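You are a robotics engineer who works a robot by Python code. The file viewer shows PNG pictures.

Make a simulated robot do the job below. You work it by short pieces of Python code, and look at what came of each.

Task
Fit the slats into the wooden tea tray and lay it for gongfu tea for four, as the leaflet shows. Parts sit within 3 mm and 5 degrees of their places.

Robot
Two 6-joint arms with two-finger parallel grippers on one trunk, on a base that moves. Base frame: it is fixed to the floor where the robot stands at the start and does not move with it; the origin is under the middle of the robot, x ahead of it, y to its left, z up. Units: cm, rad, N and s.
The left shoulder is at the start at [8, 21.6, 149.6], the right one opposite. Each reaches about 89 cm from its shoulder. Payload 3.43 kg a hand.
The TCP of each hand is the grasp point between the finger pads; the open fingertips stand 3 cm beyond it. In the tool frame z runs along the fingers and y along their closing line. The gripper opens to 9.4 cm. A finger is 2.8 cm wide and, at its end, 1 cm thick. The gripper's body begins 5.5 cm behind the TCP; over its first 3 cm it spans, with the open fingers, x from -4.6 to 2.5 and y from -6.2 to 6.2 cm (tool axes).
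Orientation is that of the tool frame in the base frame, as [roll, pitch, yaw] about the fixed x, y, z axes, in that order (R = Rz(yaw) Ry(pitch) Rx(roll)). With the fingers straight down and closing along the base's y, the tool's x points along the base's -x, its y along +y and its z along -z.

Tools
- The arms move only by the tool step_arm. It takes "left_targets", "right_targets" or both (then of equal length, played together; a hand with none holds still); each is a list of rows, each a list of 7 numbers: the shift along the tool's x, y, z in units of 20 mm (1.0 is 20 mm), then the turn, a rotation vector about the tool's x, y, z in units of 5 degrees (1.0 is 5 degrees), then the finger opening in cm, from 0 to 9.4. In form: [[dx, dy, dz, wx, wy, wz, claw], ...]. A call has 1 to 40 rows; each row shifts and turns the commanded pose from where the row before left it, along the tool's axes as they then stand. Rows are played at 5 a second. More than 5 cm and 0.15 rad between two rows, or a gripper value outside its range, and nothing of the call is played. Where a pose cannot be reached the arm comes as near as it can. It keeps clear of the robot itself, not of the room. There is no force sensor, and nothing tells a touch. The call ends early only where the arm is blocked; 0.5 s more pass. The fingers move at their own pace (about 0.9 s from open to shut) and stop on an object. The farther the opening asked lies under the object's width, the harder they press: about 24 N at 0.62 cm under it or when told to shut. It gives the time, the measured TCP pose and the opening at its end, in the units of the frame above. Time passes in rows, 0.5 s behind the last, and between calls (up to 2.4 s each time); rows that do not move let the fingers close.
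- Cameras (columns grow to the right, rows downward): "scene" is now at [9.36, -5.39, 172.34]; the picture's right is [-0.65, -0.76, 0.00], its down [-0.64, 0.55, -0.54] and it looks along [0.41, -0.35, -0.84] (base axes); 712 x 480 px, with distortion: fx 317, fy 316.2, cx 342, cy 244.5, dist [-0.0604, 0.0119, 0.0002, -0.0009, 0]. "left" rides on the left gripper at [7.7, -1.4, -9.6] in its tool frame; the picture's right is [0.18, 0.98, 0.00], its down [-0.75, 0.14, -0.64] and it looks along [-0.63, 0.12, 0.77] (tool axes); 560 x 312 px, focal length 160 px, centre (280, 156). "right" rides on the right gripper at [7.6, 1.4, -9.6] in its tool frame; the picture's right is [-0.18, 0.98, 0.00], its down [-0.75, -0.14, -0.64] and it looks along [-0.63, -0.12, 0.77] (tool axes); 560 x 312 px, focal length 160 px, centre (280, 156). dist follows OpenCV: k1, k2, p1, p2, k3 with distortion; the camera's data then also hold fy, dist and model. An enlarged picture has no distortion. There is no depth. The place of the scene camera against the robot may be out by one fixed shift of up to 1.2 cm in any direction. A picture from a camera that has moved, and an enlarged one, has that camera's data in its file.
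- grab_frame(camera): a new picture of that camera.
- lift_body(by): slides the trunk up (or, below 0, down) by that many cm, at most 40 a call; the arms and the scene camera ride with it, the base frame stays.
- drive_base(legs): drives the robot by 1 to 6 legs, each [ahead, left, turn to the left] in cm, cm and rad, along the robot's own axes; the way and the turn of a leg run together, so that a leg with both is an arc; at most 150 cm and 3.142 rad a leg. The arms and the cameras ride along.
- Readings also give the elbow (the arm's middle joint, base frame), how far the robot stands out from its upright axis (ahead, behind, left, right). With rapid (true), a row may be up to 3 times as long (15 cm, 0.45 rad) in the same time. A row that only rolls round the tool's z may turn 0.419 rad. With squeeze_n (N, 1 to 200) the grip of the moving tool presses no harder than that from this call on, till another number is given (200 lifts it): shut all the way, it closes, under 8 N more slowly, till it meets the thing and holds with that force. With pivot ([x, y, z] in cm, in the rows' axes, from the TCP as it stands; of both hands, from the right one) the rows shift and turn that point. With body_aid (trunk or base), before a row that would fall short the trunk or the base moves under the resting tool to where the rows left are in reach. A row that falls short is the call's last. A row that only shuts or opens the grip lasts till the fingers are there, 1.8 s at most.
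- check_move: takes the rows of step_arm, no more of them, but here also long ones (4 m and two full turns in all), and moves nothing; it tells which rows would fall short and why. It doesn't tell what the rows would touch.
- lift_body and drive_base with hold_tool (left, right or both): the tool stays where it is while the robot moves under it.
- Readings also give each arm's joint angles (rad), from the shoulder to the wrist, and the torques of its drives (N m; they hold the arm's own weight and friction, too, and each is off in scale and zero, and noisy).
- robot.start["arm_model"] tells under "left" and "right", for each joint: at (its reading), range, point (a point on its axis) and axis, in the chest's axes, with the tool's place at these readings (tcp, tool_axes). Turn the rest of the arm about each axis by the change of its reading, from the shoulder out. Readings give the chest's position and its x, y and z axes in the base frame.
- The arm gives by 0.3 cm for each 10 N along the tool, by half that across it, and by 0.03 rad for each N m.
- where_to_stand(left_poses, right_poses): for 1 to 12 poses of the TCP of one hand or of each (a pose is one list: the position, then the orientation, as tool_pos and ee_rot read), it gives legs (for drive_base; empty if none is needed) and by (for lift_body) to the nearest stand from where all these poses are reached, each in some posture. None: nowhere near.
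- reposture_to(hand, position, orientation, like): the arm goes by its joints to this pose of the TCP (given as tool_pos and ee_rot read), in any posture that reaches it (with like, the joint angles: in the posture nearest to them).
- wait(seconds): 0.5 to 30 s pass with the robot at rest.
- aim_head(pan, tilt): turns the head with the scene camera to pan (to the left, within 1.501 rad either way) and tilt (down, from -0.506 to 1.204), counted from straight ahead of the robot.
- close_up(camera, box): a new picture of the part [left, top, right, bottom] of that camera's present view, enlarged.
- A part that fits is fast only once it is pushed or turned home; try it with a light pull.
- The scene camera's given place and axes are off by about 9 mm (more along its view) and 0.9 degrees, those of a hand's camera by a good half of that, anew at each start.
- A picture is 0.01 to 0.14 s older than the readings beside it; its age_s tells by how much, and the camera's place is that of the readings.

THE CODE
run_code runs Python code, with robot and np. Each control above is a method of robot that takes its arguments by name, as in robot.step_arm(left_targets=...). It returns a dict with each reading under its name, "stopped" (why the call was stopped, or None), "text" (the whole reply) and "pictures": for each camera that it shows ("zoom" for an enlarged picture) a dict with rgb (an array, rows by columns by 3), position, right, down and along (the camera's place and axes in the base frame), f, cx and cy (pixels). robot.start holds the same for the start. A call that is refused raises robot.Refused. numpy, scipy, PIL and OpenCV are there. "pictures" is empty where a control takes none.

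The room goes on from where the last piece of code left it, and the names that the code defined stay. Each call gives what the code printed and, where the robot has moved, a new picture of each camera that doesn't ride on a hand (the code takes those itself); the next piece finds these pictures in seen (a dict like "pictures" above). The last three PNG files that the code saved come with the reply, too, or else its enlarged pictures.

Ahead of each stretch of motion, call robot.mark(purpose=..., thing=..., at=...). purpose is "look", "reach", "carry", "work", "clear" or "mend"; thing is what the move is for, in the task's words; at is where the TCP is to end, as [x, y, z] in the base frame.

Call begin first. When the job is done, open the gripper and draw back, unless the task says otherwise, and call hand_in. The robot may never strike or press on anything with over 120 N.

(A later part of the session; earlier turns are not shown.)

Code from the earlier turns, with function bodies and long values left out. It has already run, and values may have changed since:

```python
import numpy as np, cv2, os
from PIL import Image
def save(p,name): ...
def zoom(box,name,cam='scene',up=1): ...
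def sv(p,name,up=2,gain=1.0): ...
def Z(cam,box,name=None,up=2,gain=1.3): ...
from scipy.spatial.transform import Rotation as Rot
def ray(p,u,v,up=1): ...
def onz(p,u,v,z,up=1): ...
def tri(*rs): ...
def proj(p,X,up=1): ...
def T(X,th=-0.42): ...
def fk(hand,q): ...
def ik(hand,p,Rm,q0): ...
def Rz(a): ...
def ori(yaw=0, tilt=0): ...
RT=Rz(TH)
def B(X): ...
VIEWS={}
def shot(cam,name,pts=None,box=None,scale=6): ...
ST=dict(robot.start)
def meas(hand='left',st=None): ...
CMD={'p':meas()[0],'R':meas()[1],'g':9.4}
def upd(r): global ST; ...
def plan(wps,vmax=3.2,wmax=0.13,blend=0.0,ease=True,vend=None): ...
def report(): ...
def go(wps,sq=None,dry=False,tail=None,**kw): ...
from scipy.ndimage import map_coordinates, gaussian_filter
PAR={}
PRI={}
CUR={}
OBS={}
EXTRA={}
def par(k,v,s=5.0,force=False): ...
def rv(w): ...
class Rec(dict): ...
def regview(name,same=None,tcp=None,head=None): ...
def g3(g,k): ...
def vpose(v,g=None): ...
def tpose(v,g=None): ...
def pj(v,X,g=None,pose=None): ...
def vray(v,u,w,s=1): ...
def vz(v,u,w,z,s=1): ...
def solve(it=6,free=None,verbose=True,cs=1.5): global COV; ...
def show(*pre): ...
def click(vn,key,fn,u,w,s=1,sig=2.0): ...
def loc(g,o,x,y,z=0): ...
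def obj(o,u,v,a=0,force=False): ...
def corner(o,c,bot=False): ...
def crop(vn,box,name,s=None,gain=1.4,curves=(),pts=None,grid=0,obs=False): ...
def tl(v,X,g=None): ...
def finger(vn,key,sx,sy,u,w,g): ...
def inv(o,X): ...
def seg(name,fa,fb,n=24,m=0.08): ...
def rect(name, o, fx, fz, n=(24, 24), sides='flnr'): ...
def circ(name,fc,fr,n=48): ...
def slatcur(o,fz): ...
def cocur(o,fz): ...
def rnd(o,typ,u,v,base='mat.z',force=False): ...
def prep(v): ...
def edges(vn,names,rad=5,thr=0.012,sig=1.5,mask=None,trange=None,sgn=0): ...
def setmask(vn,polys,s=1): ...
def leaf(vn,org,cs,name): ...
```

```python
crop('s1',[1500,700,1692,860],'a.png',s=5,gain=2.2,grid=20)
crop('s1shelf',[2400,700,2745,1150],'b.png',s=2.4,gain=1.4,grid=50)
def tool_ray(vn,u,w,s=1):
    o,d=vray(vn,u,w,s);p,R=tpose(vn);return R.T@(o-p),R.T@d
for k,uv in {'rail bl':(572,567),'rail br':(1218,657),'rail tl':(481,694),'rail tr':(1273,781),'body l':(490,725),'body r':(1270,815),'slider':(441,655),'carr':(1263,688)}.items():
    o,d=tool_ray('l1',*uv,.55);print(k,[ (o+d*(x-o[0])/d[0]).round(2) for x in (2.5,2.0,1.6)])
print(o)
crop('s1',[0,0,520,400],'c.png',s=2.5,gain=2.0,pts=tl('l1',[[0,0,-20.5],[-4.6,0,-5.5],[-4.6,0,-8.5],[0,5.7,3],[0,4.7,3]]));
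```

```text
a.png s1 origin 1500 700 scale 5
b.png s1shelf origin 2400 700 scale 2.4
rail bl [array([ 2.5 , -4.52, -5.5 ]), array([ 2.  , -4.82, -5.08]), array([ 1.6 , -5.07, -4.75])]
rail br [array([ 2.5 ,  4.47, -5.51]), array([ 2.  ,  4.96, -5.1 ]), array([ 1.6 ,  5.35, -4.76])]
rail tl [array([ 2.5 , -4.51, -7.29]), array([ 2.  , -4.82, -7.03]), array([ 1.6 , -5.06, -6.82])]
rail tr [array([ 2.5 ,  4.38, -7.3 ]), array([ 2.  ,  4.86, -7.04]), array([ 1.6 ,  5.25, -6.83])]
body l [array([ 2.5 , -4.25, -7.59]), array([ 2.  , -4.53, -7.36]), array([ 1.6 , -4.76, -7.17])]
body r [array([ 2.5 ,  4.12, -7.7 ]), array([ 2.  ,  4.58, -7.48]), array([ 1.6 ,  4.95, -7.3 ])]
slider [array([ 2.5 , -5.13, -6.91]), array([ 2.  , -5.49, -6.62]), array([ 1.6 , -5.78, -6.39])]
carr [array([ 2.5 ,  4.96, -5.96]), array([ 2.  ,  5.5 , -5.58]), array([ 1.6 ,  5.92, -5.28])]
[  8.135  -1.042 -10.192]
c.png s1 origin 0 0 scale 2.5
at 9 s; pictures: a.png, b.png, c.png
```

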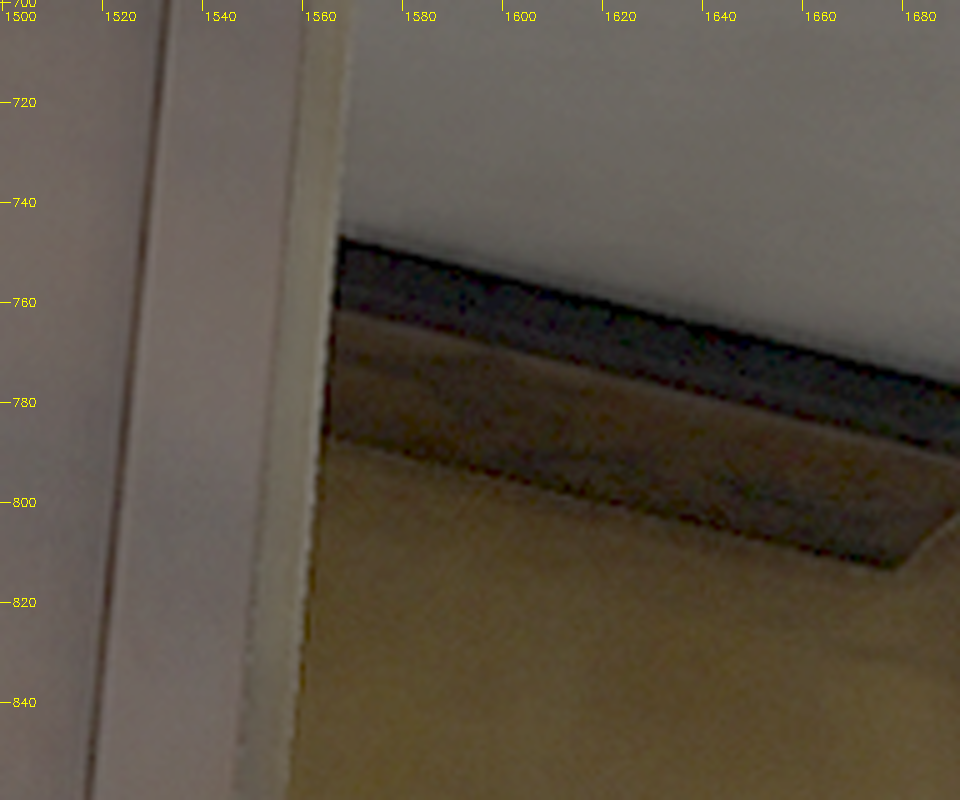

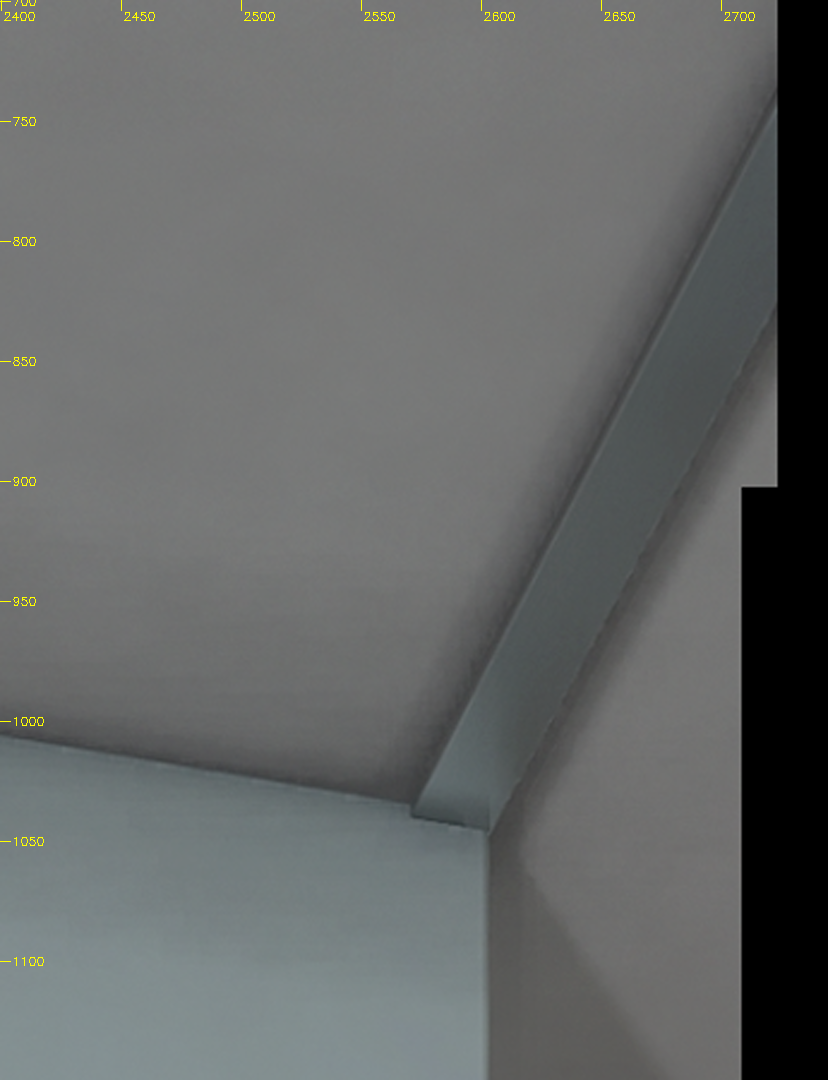

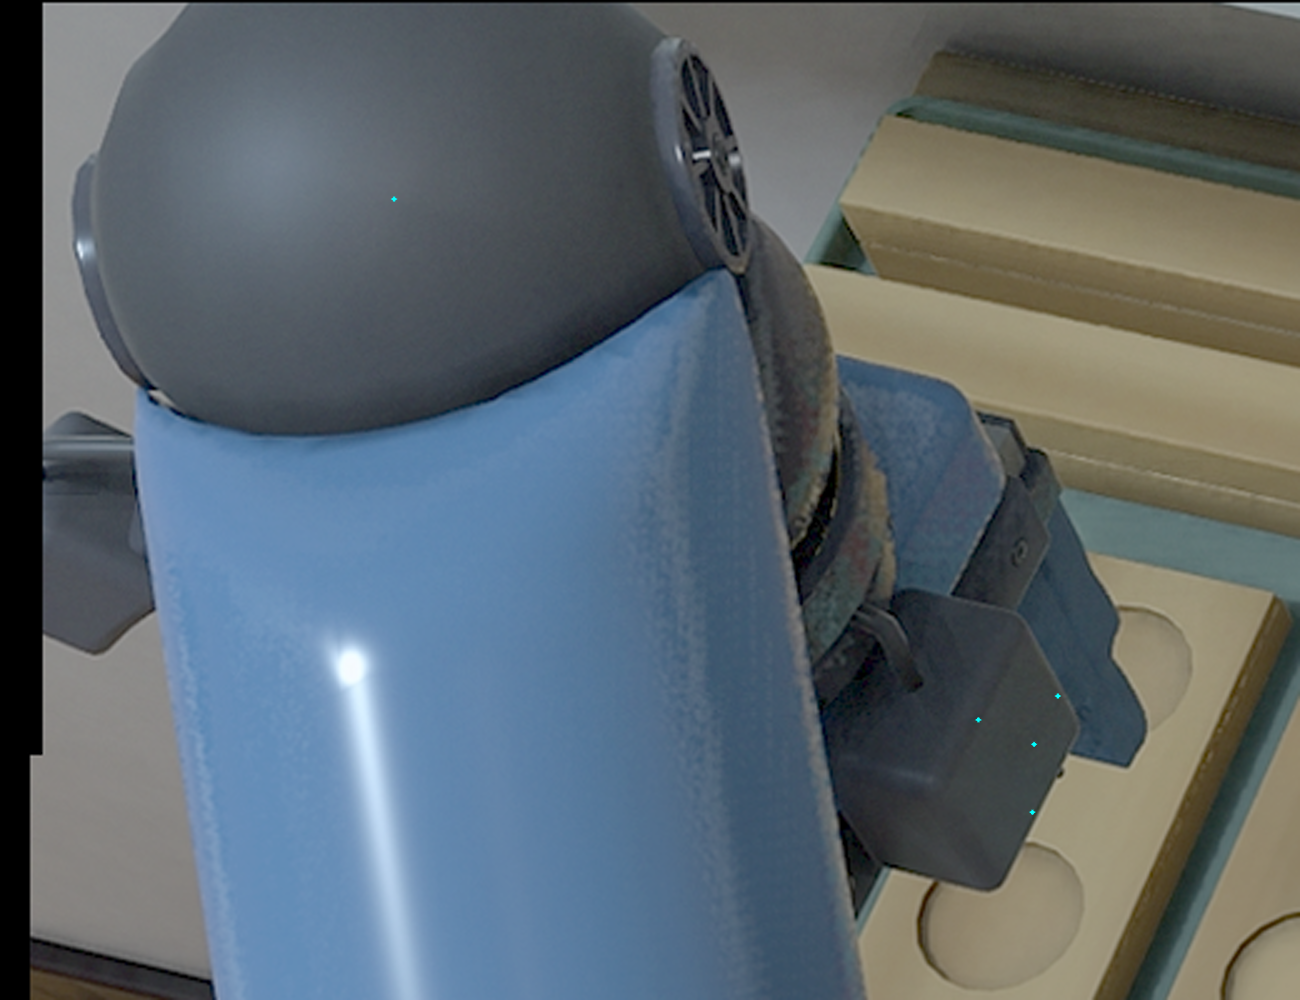

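```python
b=vz('s1',1566,786,0);print(b,inv('shelf',b),inv('shelf',vz('s1',1678,812,0)))
for z in (6,7,8,9,10): print(z,inv('shelf',vz('s1',1567,761,z))[0],inv('shelf',vz('s1',1568,746,z))[0])
wc=tl('l1',[0,0,-20.5])[0]
for uv in [(535,739),(480,757),(461,795),(590,757)]:
    o,d=vray('s1shelf',*uv,.6);print('ball r',np.linalg.norm(np.cross(wc-o,d)))
par('rail.w',4.5,0.2);par('rail.x',2.5,0.04);par('rail.z',-5.5,0.04)
crop('l1',[980,990,1140,1110],'a.png',s=5,gain=2,grid=20);crop('l1',[2140,1130,2300,1250],'b.png',s=5,gain=2,grid=20)
CH=RT.T@np.array(ST['chest position'])
def reach(p,R,chz=None,q0=None,pr=True):
    ch=CH.copy()
    if chz: ch[2]=chz
    q,e=ik('left',np.array(p)-ch,R,q0 if q0 is not None else ST['left_joint angles']);pts=fk('left',q)[2]+ch
    # top of the forearm where it passes the shelf's edge, and of the wrist
    w,f=pts[5],pts[4];top=[]
    for s in np.linspace(0,1,41):
        x=w+(f-w)*s;l=inv('shelf',x);du=max(0,-PAR['shelf.b']-l[0]);dz=max(0,PAR['shelf.z']-PAR['shelf.h']-x[2],x[2]-PAR['shelf.z']);top.append(np.hypot(du,dz)-4.0)
    if pr: print(np.array(p),'q',q[[0,1,3,4,5,6]].round(2),'err',round(e,2),'shelf gap',round(min(top),1),'elbow',pts[3].round(0))
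    return q,e,min(top)
for chz in (141,144,146):
  print(chz)
  for p,y in [((87.3,5.3,88.9),-89),((87.3,5.3,92.5),-89),((83.2,-36,91.3),-89),((83.2,-36,93.5),-89),((66,-16,96.5),-89),((66,2,96.5),-89),((66,-36,96.5),-89),((64,-26.8,91),0)]: reach(p,ori(y,0),chz)
```

```text
[ 92.831 -68.474   0.   ] [  8.908 -62.68    0.   ] [  8.998 -72.401   0.   ]
6 9.205313819405777 10.507941103431476
7 8.886428048714318 10.181246777536582
8 8.56754227802286 9.85455245164166
9 8.248656507331415 9.527858125746766
10 7.929770736639969 9.201163799851857
ball r 3.5862048612400867
ball r 3.541572953109036
ball r 3.4152762670680556
ball r 3.9919647695342486
a.png l1 origin 980 990 scale 5
b.png l1 origin 2140 1130 scale 5
141
[87.3  5.3 88.9] q [ 0.36  0.56  1.04 -0.   -1.6  -1.91] err 0.0 shelf gap 6.9 elbow [ 57.  -6. 112.]
[87.3  5.3 92.5] q [ 0.36  0.56  1.16 -0.   -1.71 -1.91] err 0.0 shelf gap 3.3 elbow [ 57.  -6. 112.]
[ 83.2 -36.   91.3] q [-0.45  0.47  1.25 -0.   -1.73 -1.11] err 0.0 shelf gap 4.5 elbow [ 54. -22. 110.]
[ 83.2 -36.   93.5] q [-0.45  0.48  1.31 -0.   -1.79 -1.11] err 0.0 shelf gap 2.3 elbow [ 55. -22. 111.]
[ 66.  -16.   96.5] q [-0.08 -0.14  2.2  -0.   -2.01 -1.47] err 1.27 shelf gap 4.9 elbow [ 35. -14. 105.]
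[66.   2.  96.5] q [ 0.49 -0.03  2.09 -0.   -2.01 -2.04] err 1.23 shelf gap 4.3 elbow [ 39. -12. 105.]
[ 66.  -36.   96.5] q [-0.65  0.07  1.97  0.   -2.01 -0.9 ] err 0.98 shelf gap 4.7 elbow [ 42. -17. 105.]
[ 64.  -26.8  91. ] q [-0.45 -0.12  2.03 -0.   -1.9   0.45] err 0.0 shelf gap 8.6 elbow [ 36. -13. 105.]
144
[87.3  5.3 88.9] q [ 0.36  0.58  0.91 -0.   -1.49 -1.91] err 0.0 shelf gap 5.6 elbow [ 58.  -6. 116.]
[87.3  5.3 92.5] q [ 0.36  0.56  1.06 -0.   -1.62 -1.91] err 0.0 shelf gap 3.3 elbow [ 57.  -6. 115.]
[ 83.2 -36.   91.3] q [-0.45  0.48  1.16 -0.   -1.63 -1.11] err 0.0 shelf gap 4.5 elbow [ 54. -22. 113.]
[ 83.2 -36.   93.5] q [-0.45  0.47  1.23 -0.   -1.7  -1.11] err 0.0 shelf gap 2.3 elbow [ 54. -22. 113.]
[ 66.  -16.   96.5] q [-0.08 -0.13  2.11 -0.   -1.99 -1.47] err 0.0 shelf gap 3.5 elbow [ 36. -14. 108.]
[66.   2.  96.5] q [ 0.49 -0.02  2.01 -0.   -1.98 -2.04] err 0.0 shelf gap 3.2 elbow [ 39. -12. 108.]
[ 66.  -36.   96.5] q [-0.65  0.07  1.9   0.   -1.97 -0.9 ] err 0.0 shelf gap 3.9 elbow [ 42. -17. 108.]
[ 64.  -26.8  91. ] q [-0.45 -0.14  1.94 -0.   -1.81  0.45] err 0.0 shelf gap 8.6 elbow [ 35. -13. 108.]
146
[87.3  5.3 88.9] q [ 0.36  0.6   0.81 -0.   -1.41 -1.91] err 0.0 shelf gap 4.2 elbow [ 58.  -5. 118.]
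[87.3  5.3 92.5] q [ 0.36  0.57  0.98 -0.   -1.55 -1.91] err 0.0 shelf gap 2.9 elbow [ 58.  -6. 117.]
[ 83.2 -36.   91.3] q [-0.45  0.48  1.09 -0.   -1.57 -1.11] err 0.0 shelf gap 4.5 elbow [ 55. -22. 116.]
[ 83.2 -36.   93.5] q [-0.45  0.47  1.17 -0.   -1.64 -1.11] err 0.0 shelf gap 2.3 elbow [ 54. -22. 115.]
[ 66.  -16.   96.5] q [-0.08 -0.14  2.06 -0.   -1.92 -1.47] err 0.0 shelf gap 3.5 elbow [ 35. -14. 110.]
[66.   2.  96.5] q [ 0.49 -0.04  1.96 -0.   -1.92 -2.04] err 0.0 shelf gap 3.2 elbow [ 39. -13. 110.]
[ 66.  -36.   96.5] q [-0.65  0.06  1.85  0.   -1.91 -0.9 ] err 0.0 shelf gap 3.9 elbow [ 41. -17. 110.]
[ 64.  -26.8  91. ] q [-0.45 -0.14  1.89 -0.   -1.75  0.45] err 0.0 shelf gap 8.6 elbow [ 35. -13. 110.]
at 9 s; pictures: a.png, b.png
```

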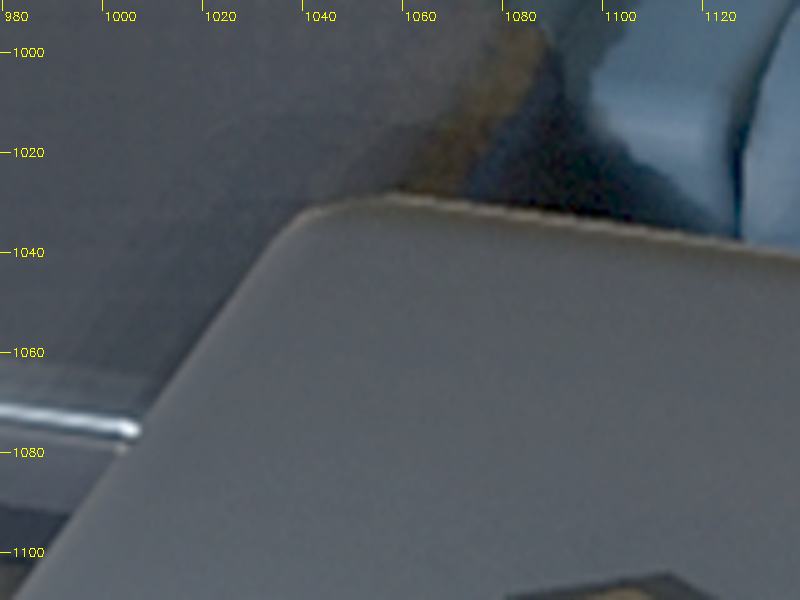

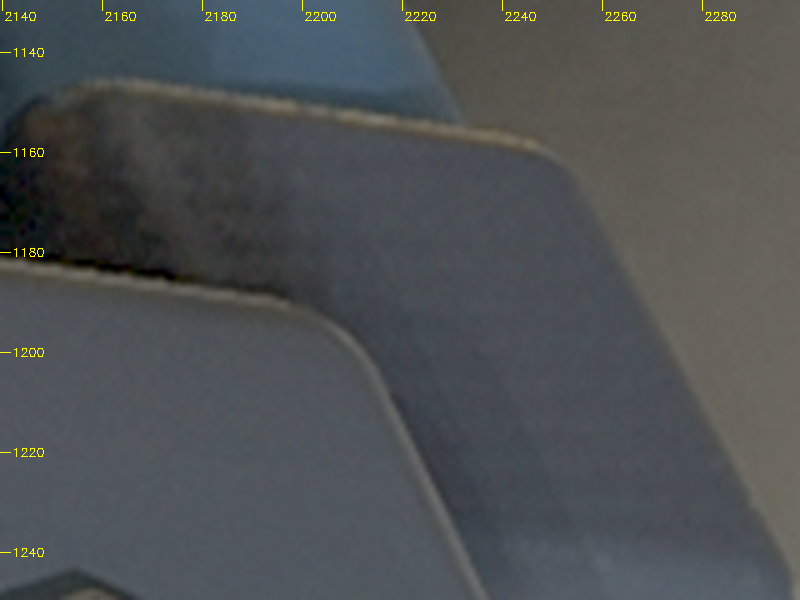

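```python
robot.mark(purpose='reach',thing='slat',at=[float(x) for x in B([83.3,5.3,90.5])])
r=robot.lift_body(by=-5.5);upd(r);CH=RT.T@np.array(ST['chest position']);print(CH,meas()[0])
CMD.update(p=meas()[0],R=meas()[1])
def gripmask(vn,g,extra=()):
    v=VIEWS[vn];m=np.zeros(v['rgb'].shape[:2],np.uint8)
    boxes=[([-2.6,2.6],[-4.7,4.7],[-9.5,-5.4])]
    for s in (-1,1):
        boxes+=[([-1.5,1.5],[s*(g/2-.15),s*(g/2+1.1)],[0,3.1]),([-1.5,1.5],[s*(g/2-.25),s*(g/2+1.6)],[-5.5,1.1]),([-1.8,1.8],[s*(g/2-.2),s*(g/2+1.7)],[-7.5,-4.7])]
    for b in boxes:
        uv=pj(v,tl(v,[[x,y,z] for x in b[0] for y in b[1] for z in b[2]]));uv=uv[np.isfinite(uv).all(1)]
        cv2.fillConvexPoly(m,cv2.convexHull(np.round(uv).astype(np.int32)),1)
    for X in extra:
        uv=pj(v,X);uv=uv[np.isfinite(uv).all(1)]
        if len(uv)>2: cv2.fillConvexPoly(m,cv2.convexHull(np.round(uv.clip(-2e4,2e4)).astype(np.int32)),1)
    m|=cv2.dilate((v['rgb'].max(2)==0).astype(np.uint8),np.ones((9,9),np.uint8));v['mask']=m
def hshot(name,box=[100,0,460,205]):
    shot('left',name,box=box);regview(name);VIEWS[name]['g']=ST['left_grip_width'];VIEWS[name]['cmd']=(CMD['p'].copy(),CMD['R'].copy());gripmask(name,ST['left_grip_width'])
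def own(*ks): return lambda k:k.split('.')[0] in ks
def fitview(vn,names,rads=(14,7,4),also=()):
    for rad in rads: edges(vn,names,rad);solve(3,free=own(VIEWS[vn]['k'],*also),verbose=(rad==rads[-1]),cs=max(1.5,rad/3))
hshot('l2',[140,0,560,205])
fitview('l2',['c1','c2','c3','c4','a','b','inf','lid','sN1','sF1'])
solve(3);show('left.','fin.','mat.','l1.','l2.','l0.','sN1','slat.')
crop('l2',None,'a.png',obs=True);
```

```text
[ 28.45  -35.209 144.05 ] [65.469  2.799 96.23 ]
median |res| px {'l2': (0.22, 1024)}
median |res| px {'s0': (0.13, 2412), 's1': (0.12, 2074), 's1shelf': (1.25, 12), 's0shelf': (1.54, 12), 'r0': (0.44, 208), 'l1': (0.16, 1375), 'l0': (0.18, 1301), 'l2': (0.19, 1024)}
left.tx=0.618(0.033)  left.rx=-0.000(0.001)  left.ty=0.033(0.039)  left.ry=0.000(0.002)  left.tz=-0.846(0.110)  left.rz=-0.018(0.002)  left.f=0.000(0.001)
fin.w=1.342(0.020)  fin.d=0.003(0.036)  fin.z=3.013(0.040)
mat.z=84.976(0.146)
l1.tx=-0.031(0.046)  l1.rx=0.001(0.001)  l1.ty=-0.001(0.048)  l1.ry=0.001(0.001)  l1.tz=-0.000(0.042)  l1.rz=0.000(0.001)
l2.tx=0.058(0.047)  l2.rx=-0.000(0.001)  l2.ty=0.041(0.048)  l2.ry=0.000(0.001)  l2.tz=-0.013(0.046)  l2.rz=-0.000(0.001)
l0.tx=-0.018(0.061)  l0.rx=0.001(0.001)  l0.ty=-0.058(0.065)  l0.ry=0.000(0.001)  l0.tz=0.001(0.050)  l0.rz=-0.001(0.001)
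sN1.u=83.182(0.095)  sN1.v=5.257(0.096)  sN1.a=0.020(0.003)
slat.L=12.459(0.043)  slat.W=1.211(0.005)  slat.H=1.569(0.017)
a.png l2 origin 0 0 scale 0.5558
at 10 s; pictures: scene, a.png
```

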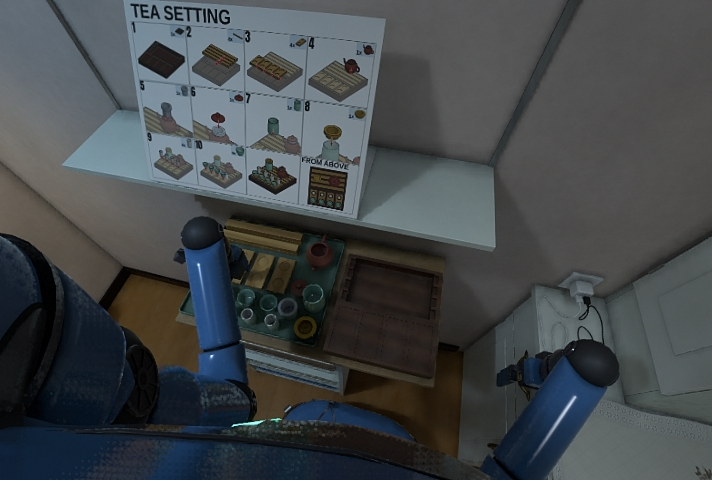

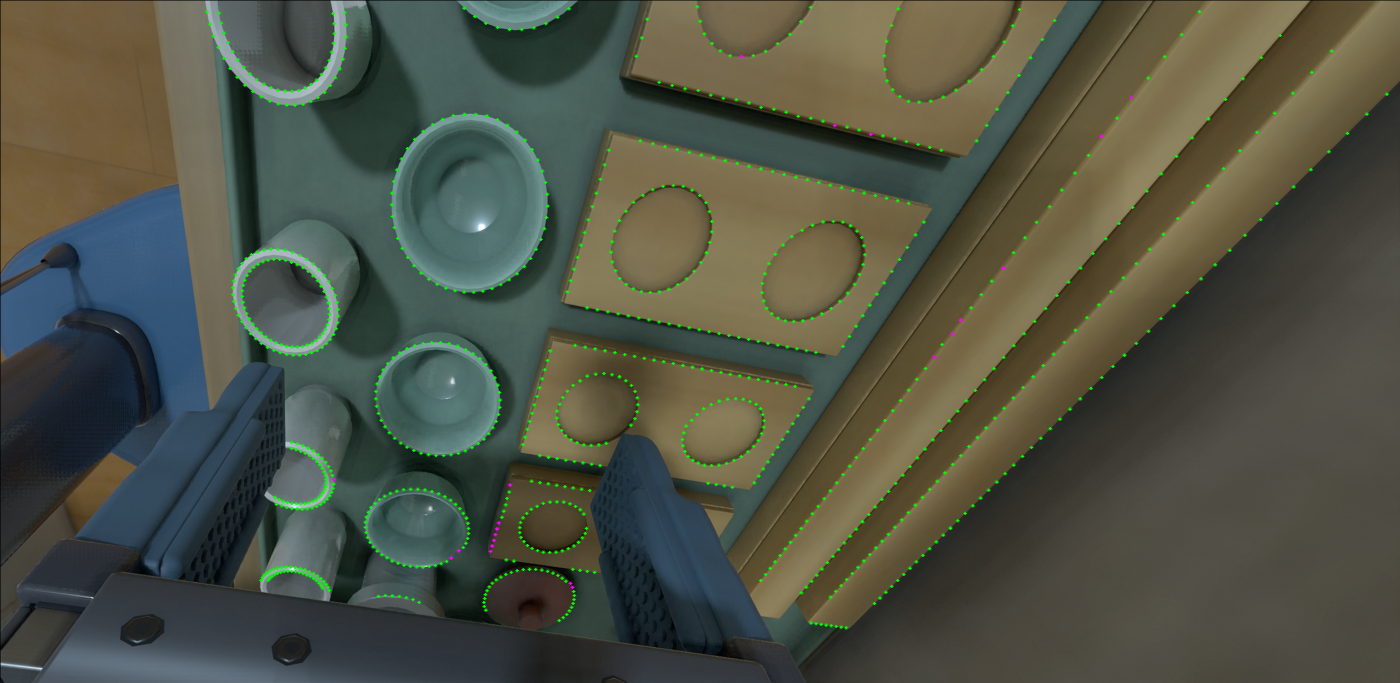

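```python
def boxpts(x,y,z,step=0.6):
    ax=[np.linspace(min(a),max(a),max(2,int(abs(a[1]-a[0])/step)+1)) for a in (x,y,z)];P=np.stack(np.meshgrid(*ax,indexing='ij'),-1);m=np.ones(P.shape[:3],bool);m[1:-1,1:-1,1:-1]=False;return P[m]
def cylpts(r,z0,z1,n=24):
    a=np.linspace(0,2*np.pi,n,endpoint=False);return np.array([[r*np.cos(t),r*np.sin(t),z] for t in a for z in np.linspace(z0,z1,max(2,int((z1-z0)/.6)+1))])
def sdbox(P,o,x,y,z):
    Q=(P-[PAR[o+'.u'],PAR[o+'.v'],0])@Rz(PAR[o+'.a']);c=np.array([np.mean(x),np.mean(y),np.mean(z)]);h=np.abs([x[1]-x[0],y[1]-y[0],z[1]-z[0]])/2
    d=np.abs(Q-c)-h;return np.linalg.norm(np.maximum(d,0),axis=1)+np.minimum(d.max(1),0)
def sdcyl(P,c,r,z0,z1):
    d=np.stack([np.linalg.norm(P[:,:2]-c,axis=1)-r,np.abs(P[:,2]-(z0+z1)/2)-(z1-z0)/2],1);return np.linalg.norm(np.maximum(d,0),axis=1)+np.minimum(d.max(1),0)
def sdcap(P,a,b,r):
    t=np.clip((P-a)@(b-a)/((b-a)@(b-a)),0,1);return np.linalg.norm(P-a-t[:,None]*(b-a),axis=1)-r
W={}   # name -> sdf
W['shelf']=lambda P:sdbox(P,'shelf',(-PAR['shelf.b'],PAR['shelf.b']),(-PAR['shelf.w'],PAR['shelf.w']),(PAR['shelf.z']-PAR['shelf.h'],PAR['shelf.z']))
W['leaflet']=lambda P:sdbox(P,'shelf',(-PAR['shelf.b']+0.3,PAR['shelf.b']),(-22,23),(PAR['shelf.z'],160))
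W['wall']=lambda P:sdbox(P,'shelf',(10.1,30),(-200,200),(0,250))
W['mat']=lambda P:sdbox(P,'tab',(-PAR['tab.b'],PAR['tab.b']),(-PAR['tab.w'],PAR['tab.w']),(80,PAR['mat.z']))
W['tray']=lambda P:sdbox(P,'tray',(-PAR['tray.b'],PAR['tray.b']),(-PAR['tray.w'],PAR['tray.w']),(84,PAR['tray.z']))
def wslat(o,fz): W[o]=lambda P:sdbox(P,o,(-PAR['slat.W'],PAR['slat.W']),(-PAR['slat.L'],PAR['slat.L']),(fz()-PAR['slat.H'],fz()))
def wco(o,fz): W[o]=lambda P:sdbox(P,o,(-PAR['co.L']-.04,PAR['co.L']+.04),(-PAR['co.W']-.04,PAR['co.W']+.04),(fz()-PAR['co.H'],fz()))
RAD={'A':1.6,'Bw':2.38,'I':2.56,'S':2.92,'J':2.95,'Ld':2.6}
def uv_(o): return np.array([PAR[o+'.u'],PAR[o+'.v']])
def wrnd(o,t,base='mat.z'):
    if t=='Ld': W[o]=lambda P:np.minimum(sdcyl(P,uv_(o),2.6,PAR[base],PAR[base]+1.2),sdcyl(P,uv_(o),.7,PAR[base],PAR[base]+2.35))
    else: W[o]=lambda P:sdcyl(P,uv_(o),RAD[t],PAR[base],PAR[base]+PAR[t+'.h'])
def wpot(o,ang,base='mat.z'):
    def f(P):
        c=np.r_[uv_(o),PAR[base]];d=np.array([np.cos(ang),np.sin(ang),0]);z=np.array([0,0,1.])
        return np.min([sdcyl(P,c[:2],4.0,c[2],c[2]+4.0),sdcyl(P,c[:2],3.4,c[2],c[2]+5),sdcyl(P,c[:2],2.62,c[2],c[2]+PAR['P.h']),sdcap(P,c+4.6*d+2.8*z,c+6.05*d+5.15*z,.42),sdcap(P,c-3.5*d+4.6*z,c-6*d+4.4*z,.5),sdcap(P,c-6.4*d+2.4*z,c-6.3*d+4.2*z,.5)],0)
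    W[o]=f
for o in('sN','sF'):
    if o=='sF': obj('sF0',PAR['sF1.u'],PAR['sF1.v'],PAR['sF1.a'],True)
    wslat(o+'1',lambda:PAR['mat.z']+2*PAR['slat.H']);wslat(o+'0',lambda:PAR['mat.z']+PAR['slat.H'])
PAR['sN0.v']=PAR['sN1.v'];PRI['sN0.v']=(PAR['sN1.v'],0.3)
for i in range(1,5): wco(f'c{i}',lambda:PAR['mat.z']+PAR['co.H']);wrnd(f'a{i}','A');wrnd(f'b{i}','Bw')
wrnd('inf','I');wrnd('str','S');wrnd('jug','J');wrnd('lid','Ld');wpot('pot',np.pi+0.02)
def gparts(g):
    f=[]
    for s in(-1,1): f+=[boxpts((-1.4,1.4),(s*g/2,s*(g/2+1)),(1,3),.4),boxpts((-1.4,1.4),(s*g/2,s*(g/2+1.5)),(-5.5,1)),boxpts((-1.7,1.7),(s*g/2,s*(g/2+1.5)),(-7.5,-4.8))]
    return {'fingers':np.vstack(f),'body':np.vstack([boxpts((-2.5,2.5),(-4.5,4.5),(-12.5,-5.5),1),boxpts((-5,-2.5),(-2.2,2.2),(-12,-7.5),1),cylpts(3.3,-20,-12)]),'camera':np.vstack([boxpts((6.3,10.5),(-3.2,1.0),(-12.8,-8.6),1),boxpts((3,8),(-1.5,0),(-14.5,-12.5),1)])}
def clear(poses,held=None,skip=(),lim=1.5):
    worst={};q=ST['left_joint angles'];emax=0;qs=[]
    for k,(p,R,g) in enumerate(poses):
        q,e=ik('left',p-CH,R,q);emax=max(emax,e);qs.append(q);pts=fk('left',q)[2]+CH
        parts={n:(p+X@R.T,0) for n,X in gparts(g).items()};parts['wrist']=(p+np.array([[0,0,-20.5]])@R.T,3.7);parts['forearm']=(np.linspace(pts[5],pts[4],20),3.9);parts['elbow']=(np.linspace(pts[3],pts[4],6),6)
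        if held is not None: parts['held']=(p+held@R.T,0)
        for wn,f in W.items():
            if wn in skip: continue
            for n,(X,r) in parts.items():
                d=f(X).min()-r
                if d<lim and d<worst.get((n,wn),(9,))[0]: worst[(n,wn)]=(round(float(d),2),k)
    qs=np.array(qs);print(len(poses),'rows; ik err',round(emax,2),'q5 min',qs[:,5].min().round(2),'q6',qs[:,6].min().round(2),qs[:,6].max().round(2),'q4',np.abs(qs[:,4]).max().round(2),'|',{f'{a}-{b}':v for (a,b),v in worst.items()})
def trial(wps,held=None,skip=(),lim=1.5,**kw):
    rows,ps=plan(wps,**kw);clear(ps,held,skip,lim);print(robot.check_move(left_targets=rows[:40])['text'])
def sync(vn): p,R=tpose(vn);CMD.update(p=p,R=R)
def mark(purpose,thing,p): robot.mark(purpose=purpose,thing=thing,at=[round(float(x),2) for x in B(p)])
sync('l2')
zt=PAR['mat.z']+2*PAR['slat.H'];RS=ori(-90+np.degrees(PAR['sN1.a']))
pp=np.array([PAR['sN1.u'],PAR['sN1.v'],zt+3+1.2])
wp=[((69,3.6,94.3),RS,6.5),((80,5.2,93.2),RS,3.2),(pp,RS,3.0)]
trial(wp,blend=4)
```

```text
11 rows; ik err 0.0 q5 min -1.96 q6 -2.08 -1.94 q4 0.0 | {'fingers-sN1': (1.23, 10), 'fingers-sF1': (1.24, 10)}
every row is in reach
at 10 s; pictures: scene
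```

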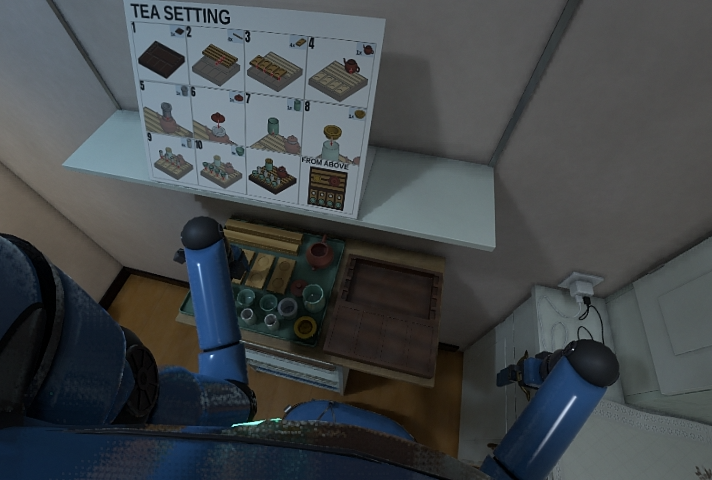

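```python
mark('reach','slat',pp-[0,0,1.85])
go(wp,blend=4)
hshot('l3',[60,0,460,205])
fitview('l3',['c1','c2','c3','c4','a','b','lid','sN1','sF1','pot'])
p,R=tpose('l3');print(p-CMD['p'],np.degrees(Rot.from_matrix(R@CMD['R'].T).as_rotvec()))
g=ST['left_grip_width']
crop('l3',None,'a.png',obs=True)
fp=tl('l3',[[x*PAR['fin.w'],y*g/2,3] for x in(-1,1) for y in (-1,1)]);uv=pj('l3',fp);print(uv)
c=uv.mean(0);crop('l3',[c[0]-200,c[1]-140,c[0]+200,c[1]+140],'b.png',s=3.5,gain=1.8,pts=fp,grid=20);
```

```text
t 13.0 stopped None tcp [83.08   5.177 92.2  ] err [-0.103 -0.08  -0.115] rot err deg [ 0.288 -0.086 -0.087] grip 3.04 chest [ 28.45  -35.209 144.05 ]
  q [0.384, 0.422, 0.0, 1.274, -0.003, -1.691, -1.934] tau [0.09, 11.72, 0.79, 6.64, -0.18, -0.16, 0.03]
median |res| px {'l3': (0.4, 656)}
[-0.041 -0.133 -0.248] [ 0.239 -0.158 -0.11 ]
a.png l3 origin 0 0 scale 0.5836
[[1178.709  845.766]
 [1354.487  875.803]
 [1197.64   702.222]
 [1392.933  739.158]]
b.png l3 origin 1081 651 scale 3.5
at 13 s; pictures: scene, a.png, b.png
```

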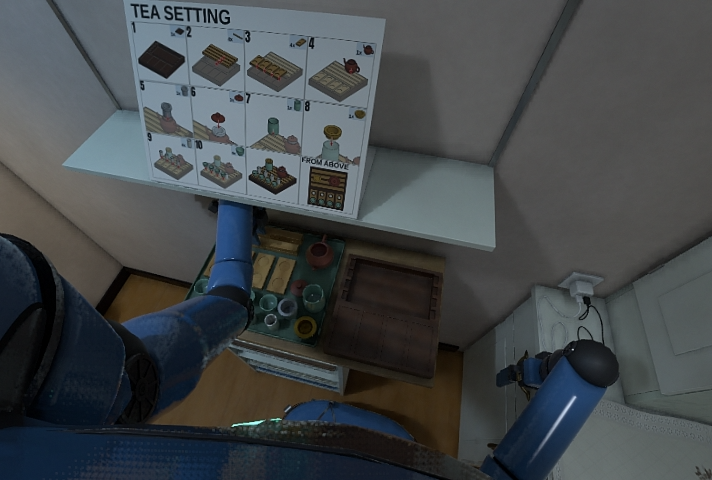

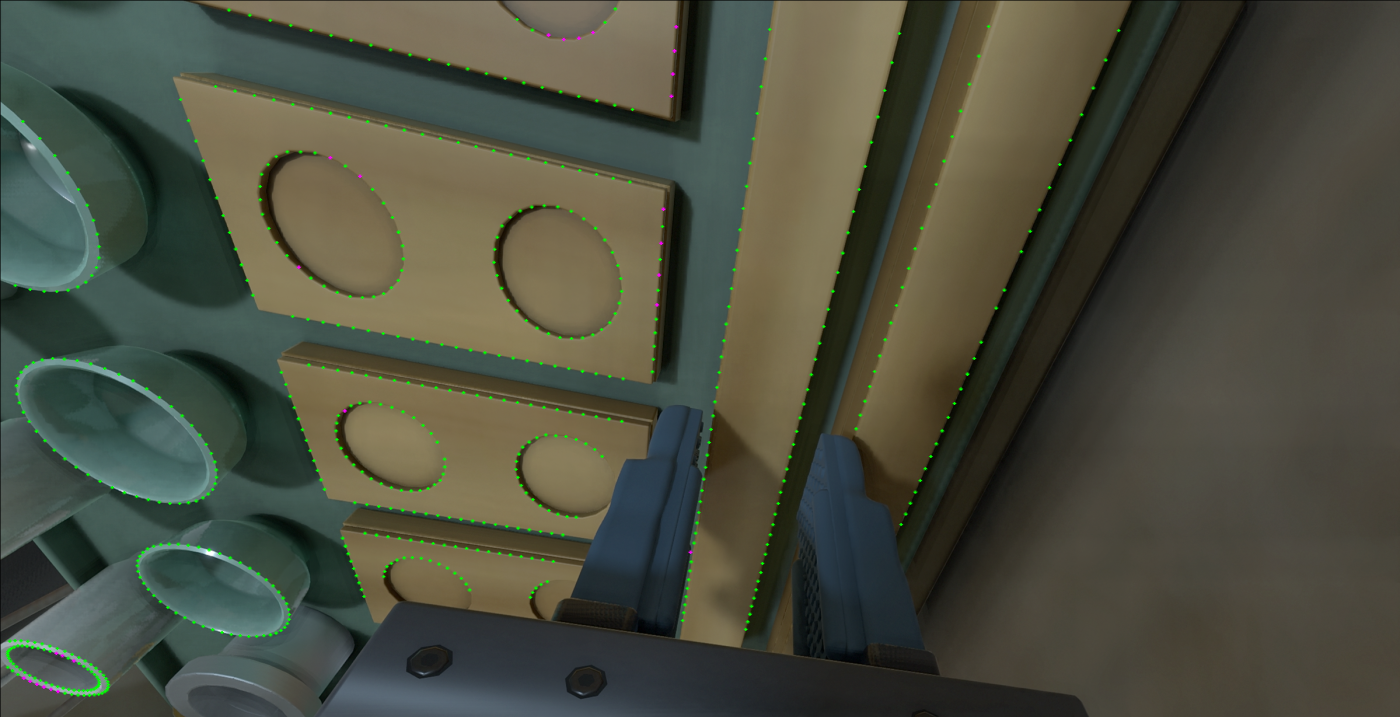

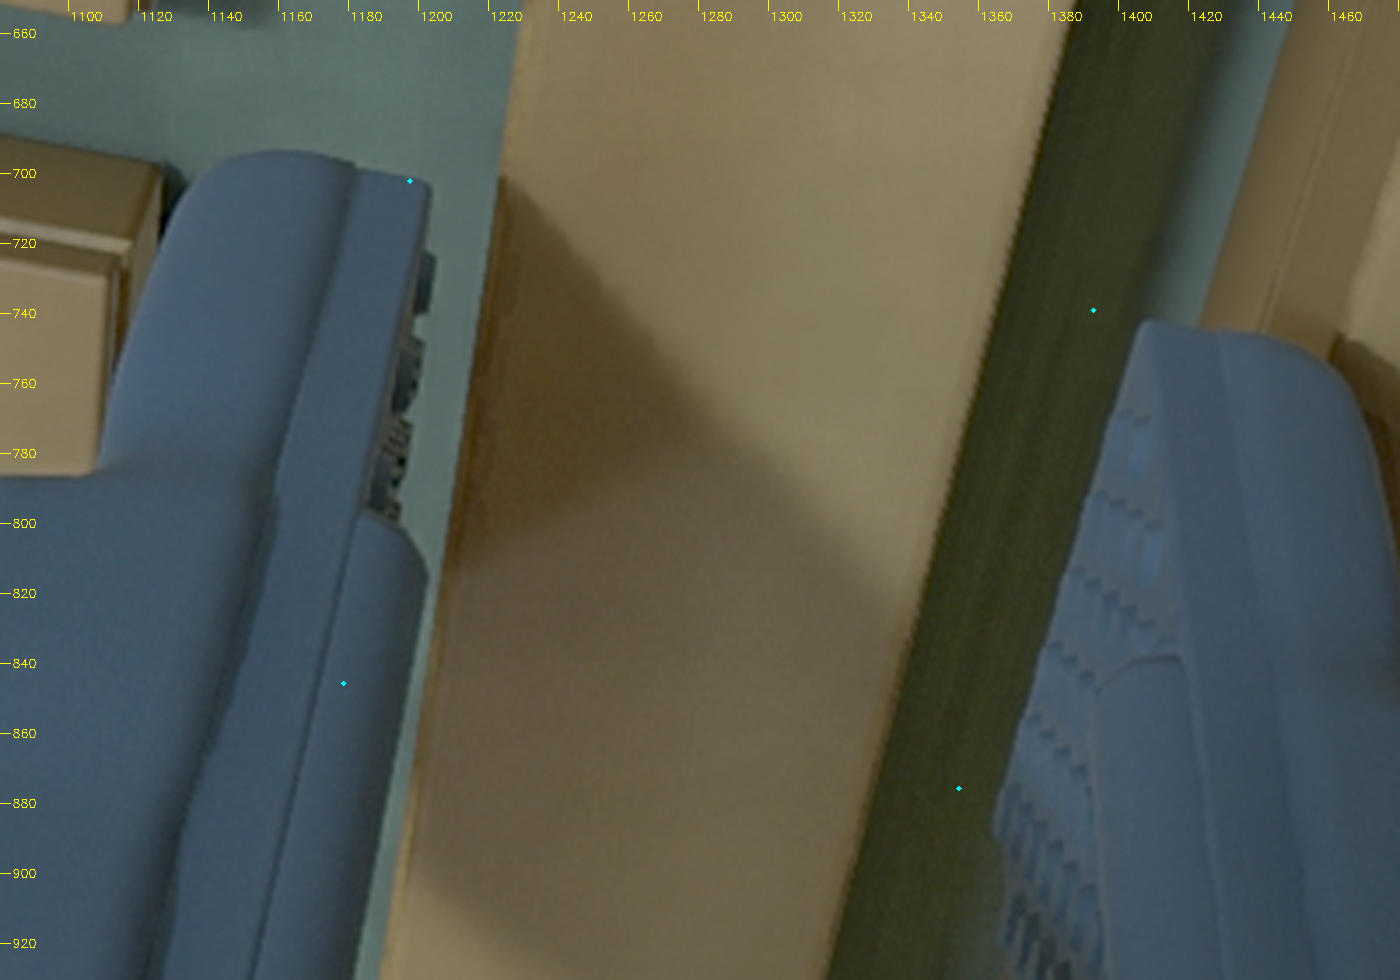

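```python
def finger2(vn,key,sx,sy,u,w):
    g=VIEWS[vn]['g'];par(vn+'.fo',0,0.2);par(vn+'.fg',0,0.015)
    click(vn,key,lambda G,v:tl(v,[sx*G['fin.w'],G[vn+'.fo']+sy*(g/2+G[vn+'.fg']+G['fin.d']),G['fin.z']],G)[0],u,w,1,1.5)
for key,sx,sy,(u,w) in [('f1',1,-1,(431,184)),('f3',1,1,(1140,320)),('f4',-1,1,(994,826))]: finger2('l3',key,sx,sy,1081+(u+.5)/3.5-.5,651+(w+.5)/3.5-.5)
# the rail's lower front edge and its ends, fixed in the tool frame
seg('rail:e',lambda g,v:tl(v,[g['rail.x'],-4.3,g['rail.z']],g)[0],lambda g,v:tl(v,[g['rail.x'],4.3,g['rail.z']],g)[0],30)
seg('rail:l',lambda g,v:tl(v,[g['rail.x'],-g['rail.w'],-5.75],g)[0],lambda g,v:tl(v,[g['rail.x'],-g['rail.w'],-7.2],g)[0],10)
seg('rail:r',lambda g,v:tl(v,[g['rail.x'],g['rail.w'],-5.75],g)[0],lambda g,v:tl(v,[g['rail.x'],g['rail.w'],-7.2],g)[0],10)
nom=np.zeros(VIEWS['l1']['rgb'].shape[:2],np.uint8)
edges('l1','rail',12,mask=nom,sig=3)
solve(4);show('left.','fin.','rail.','mat.','l3.','sN1','sF1','slat.','co.','tray.u','tray.z')
print([(k,o['res'].round(1)) for k,o in OBS.items() if k[1].startswith('pt:f') or k[1].startswith('rail')])
p,R=tpose('l3');print(p,p-CMD['p'],np.degrees(Rot.from_matrix(R@CMD['R'].T).as_rotvec()))
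```

```text
median |res| px {'s0': (0.13, 2412), 's1': (0.12, 2074), 's1shelf': (1.31, 12), 's0shelf': (1.6, 12), 'r0': (0.45, 208), 'l1': (0.17, 1425), 'l0': (0.19, 1301), 'l2': (0.2, 1024), 'l3': (0.29, 662)}
left.tx=0.610(0.024)  left.rx=-0.000(0.001)  left.ty=0.018(0.026)  left.ry=0.002(0.002)  left.tz=-0.974(0.068)  left.rz=-0.021(0.002)  left.f=0.000(0.001)
fin.w=1.389(0.015)  fin.d=0.050(0.021)  fin.z=3.006(0.034)
rail.w=4.551(0.046)  rail.x=2.498(0.034)  rail.z=-5.491(0.034)
mat.z=85.146(0.094)
l3.tx=0.006(0.053)  l3.rx=-0.000(0.001)  l3.ty=-0.022(0.046)  l3.ry=-0.001(0.001)  l3.tz=-0.082(0.041)  l3.rz=-0.000(0.001)  l3.fo=0.156(0.019)  l3.fg=0.012(0.013)
sN1.u=83.121(0.058)  sN1.v=5.401(0.066)  sN1.a=0.023(0.002)
sF1.u=87.141(0.066)  sF1.v=5.486(0.071)  sF1.a=0.023(0.002)
slat.L=12.439(0.031)  slat.W=1.208(0.004)  slat.H=1.559(0.015)
co.L=5.460(0.013)  co.W=2.552(0.006)  co.H=1.331(0.029)  co.r=1.658(0.004)  co.e=2.809(0.008)  co.e2=2.813(0.008)  co.i=0.038(0.013)
tray.u=71.653(0.090)
tray.z=88.308(0.090)
[(('l1', 'pt:f1'), array([-1.2,  0.6])), (('l1', 'pt:f2'), array([-2. ,  6.1])), (('l1', 'pt:f3'), array([1.1, 0.1])), (('l1', 'pt:f4'), array([-0.4,  1.6])), (('l3', 'pt:f1'), array([ 0.8, -0.1])), (('l3', 'pt:f3'), array([-0.5, -0.3])), (('l3', 'pt:f4'), array([ 0.1, -5.6])), (('l1', 'rail:e'), array([-1.4, -1.5, -1.5, -1.4,  1. ,  1.3, -1.3,  1.1, -1.4,  1.2, -0.9, -1. ,  1.1,  1.3,  1.1,  1.2,  1.2, -0.7, -0.7, -0.6, -0.5, -0.4, -0.4,  1.7, -0.4,
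       -0.4, -0.2, -0.1, -0.1, -0.1])), (('l1', 'rail:l'), array([7.7, 8.6, 8.1, 8.1, 8.3, 8.2, 0.1, 0.1, 7.7, 8.9])), (('l1', 'rail:r'), array([0.1, 0.3, 0.1, 0.4, 2.7, 2.8, 2.7, 3.1, 3.3, 0.8]))]
[83.085  5.155 92.118] [-0.097 -0.102 -0.197] [ 0.273 -0.143 -0.106]
at 13 s; pictures: none, as the robot has not moved
```

```python
for k in ('rail:l','rail:r'): OBS.pop(('l1',k),None)
for k in OBS:
    if k[1] in('pt:f2','pt:f4'): OBS[k]['sig']=np.array([2.,6.])
for a,s in zip('xyz',(.5,.5,.8)): PRI['left.t'+a]=(0,s);PRI['left.r'+a]=(0,.012)
solve(3);show('left.','fin.','mat.','sN1','slat.')
sync('l3');print(CMD['p'])
zt=PAR['mat.z']+2*PAR['slat.H'];RS=ori(-90+np.degrees(PAR['sN1.a']))
pg=np.array([PAR['sN1.u'],PAR['sN1.v'],zt+3-0.6])-RS[:,1]*0.15
go([(pg+[0,0,0.8],RS,3.0),(pg,RS,3.0)],vmax=0.8,blend=0.3,tail=[1.9],sq=24)
hshot('l4',[100,0,420,205])
fitview('l4',['c1','c2','c3','c4','b','sF1'])
p,R=tpose('l4');print(p-CMD['p'],np.degrees(Rot.from_matrix(R@CMD['R'].T).as_rotvec()))
crop('l4',None,'a.png',obs=True,curves=['sN1.t:f','sN1.t:n']);
```

```text
median |res| px {'s0': (0.13, 2412), 's1': (0.12, 2074), 's1shelf': (1.3, 12), 's0shelf': (1.6, 12), 'r0': (0.45, 208), 'l1': (0.16, 1405), 'l0': (0.2, 1301), 'l2': (0.2, 1024), 'l3': (0.28, 662)}
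left.tx=0.593(0.030)  left.rx=-0.000(0.001)  left.ty=0.025(0.030)  left.ry=0.002(0.002)  left.tz=-0.990(0.073)  left.rz=-0.021(0.002)  left.f=0.001(0.001)
fin.w=1.375(0.027)  fin.d=0.053(0.022)  fin.z=3.012(0.036)
mat.z=85.173(0.096)
sN1.u=83.107(0.060)  sN1.v=5.400(0.069)  sN1.a=0.023(0.002)
slat.L=12.434(0.031)  slat.W=1.207(0.004)  slat.H=1.559(0.015)
[83.084  5.152 92.122]
t 14.9 stopped None tcp [83.028  5.416 90.82 ] err [0.071 0.019 0.13 ] rot err deg [-0.121  0.26   0.014] grip 2.34 chest [ 28.45  -35.209 144.05 ]
  q [0.391, 0.428, 0.0, 1.22, 0.0, -1.651, -1.936] tau [-0.09, 12.02, 0.34, 6.48, -0.2, -0.09, 0.09]
median |res| px {'l4': (0.37, 449)}
[ 0.209 -0.079  0.094] [-0.146  0.129  0.114]
a.png l4 origin 0 0 scale 0.7295
at 15 s; pictures: scene, a.png
```

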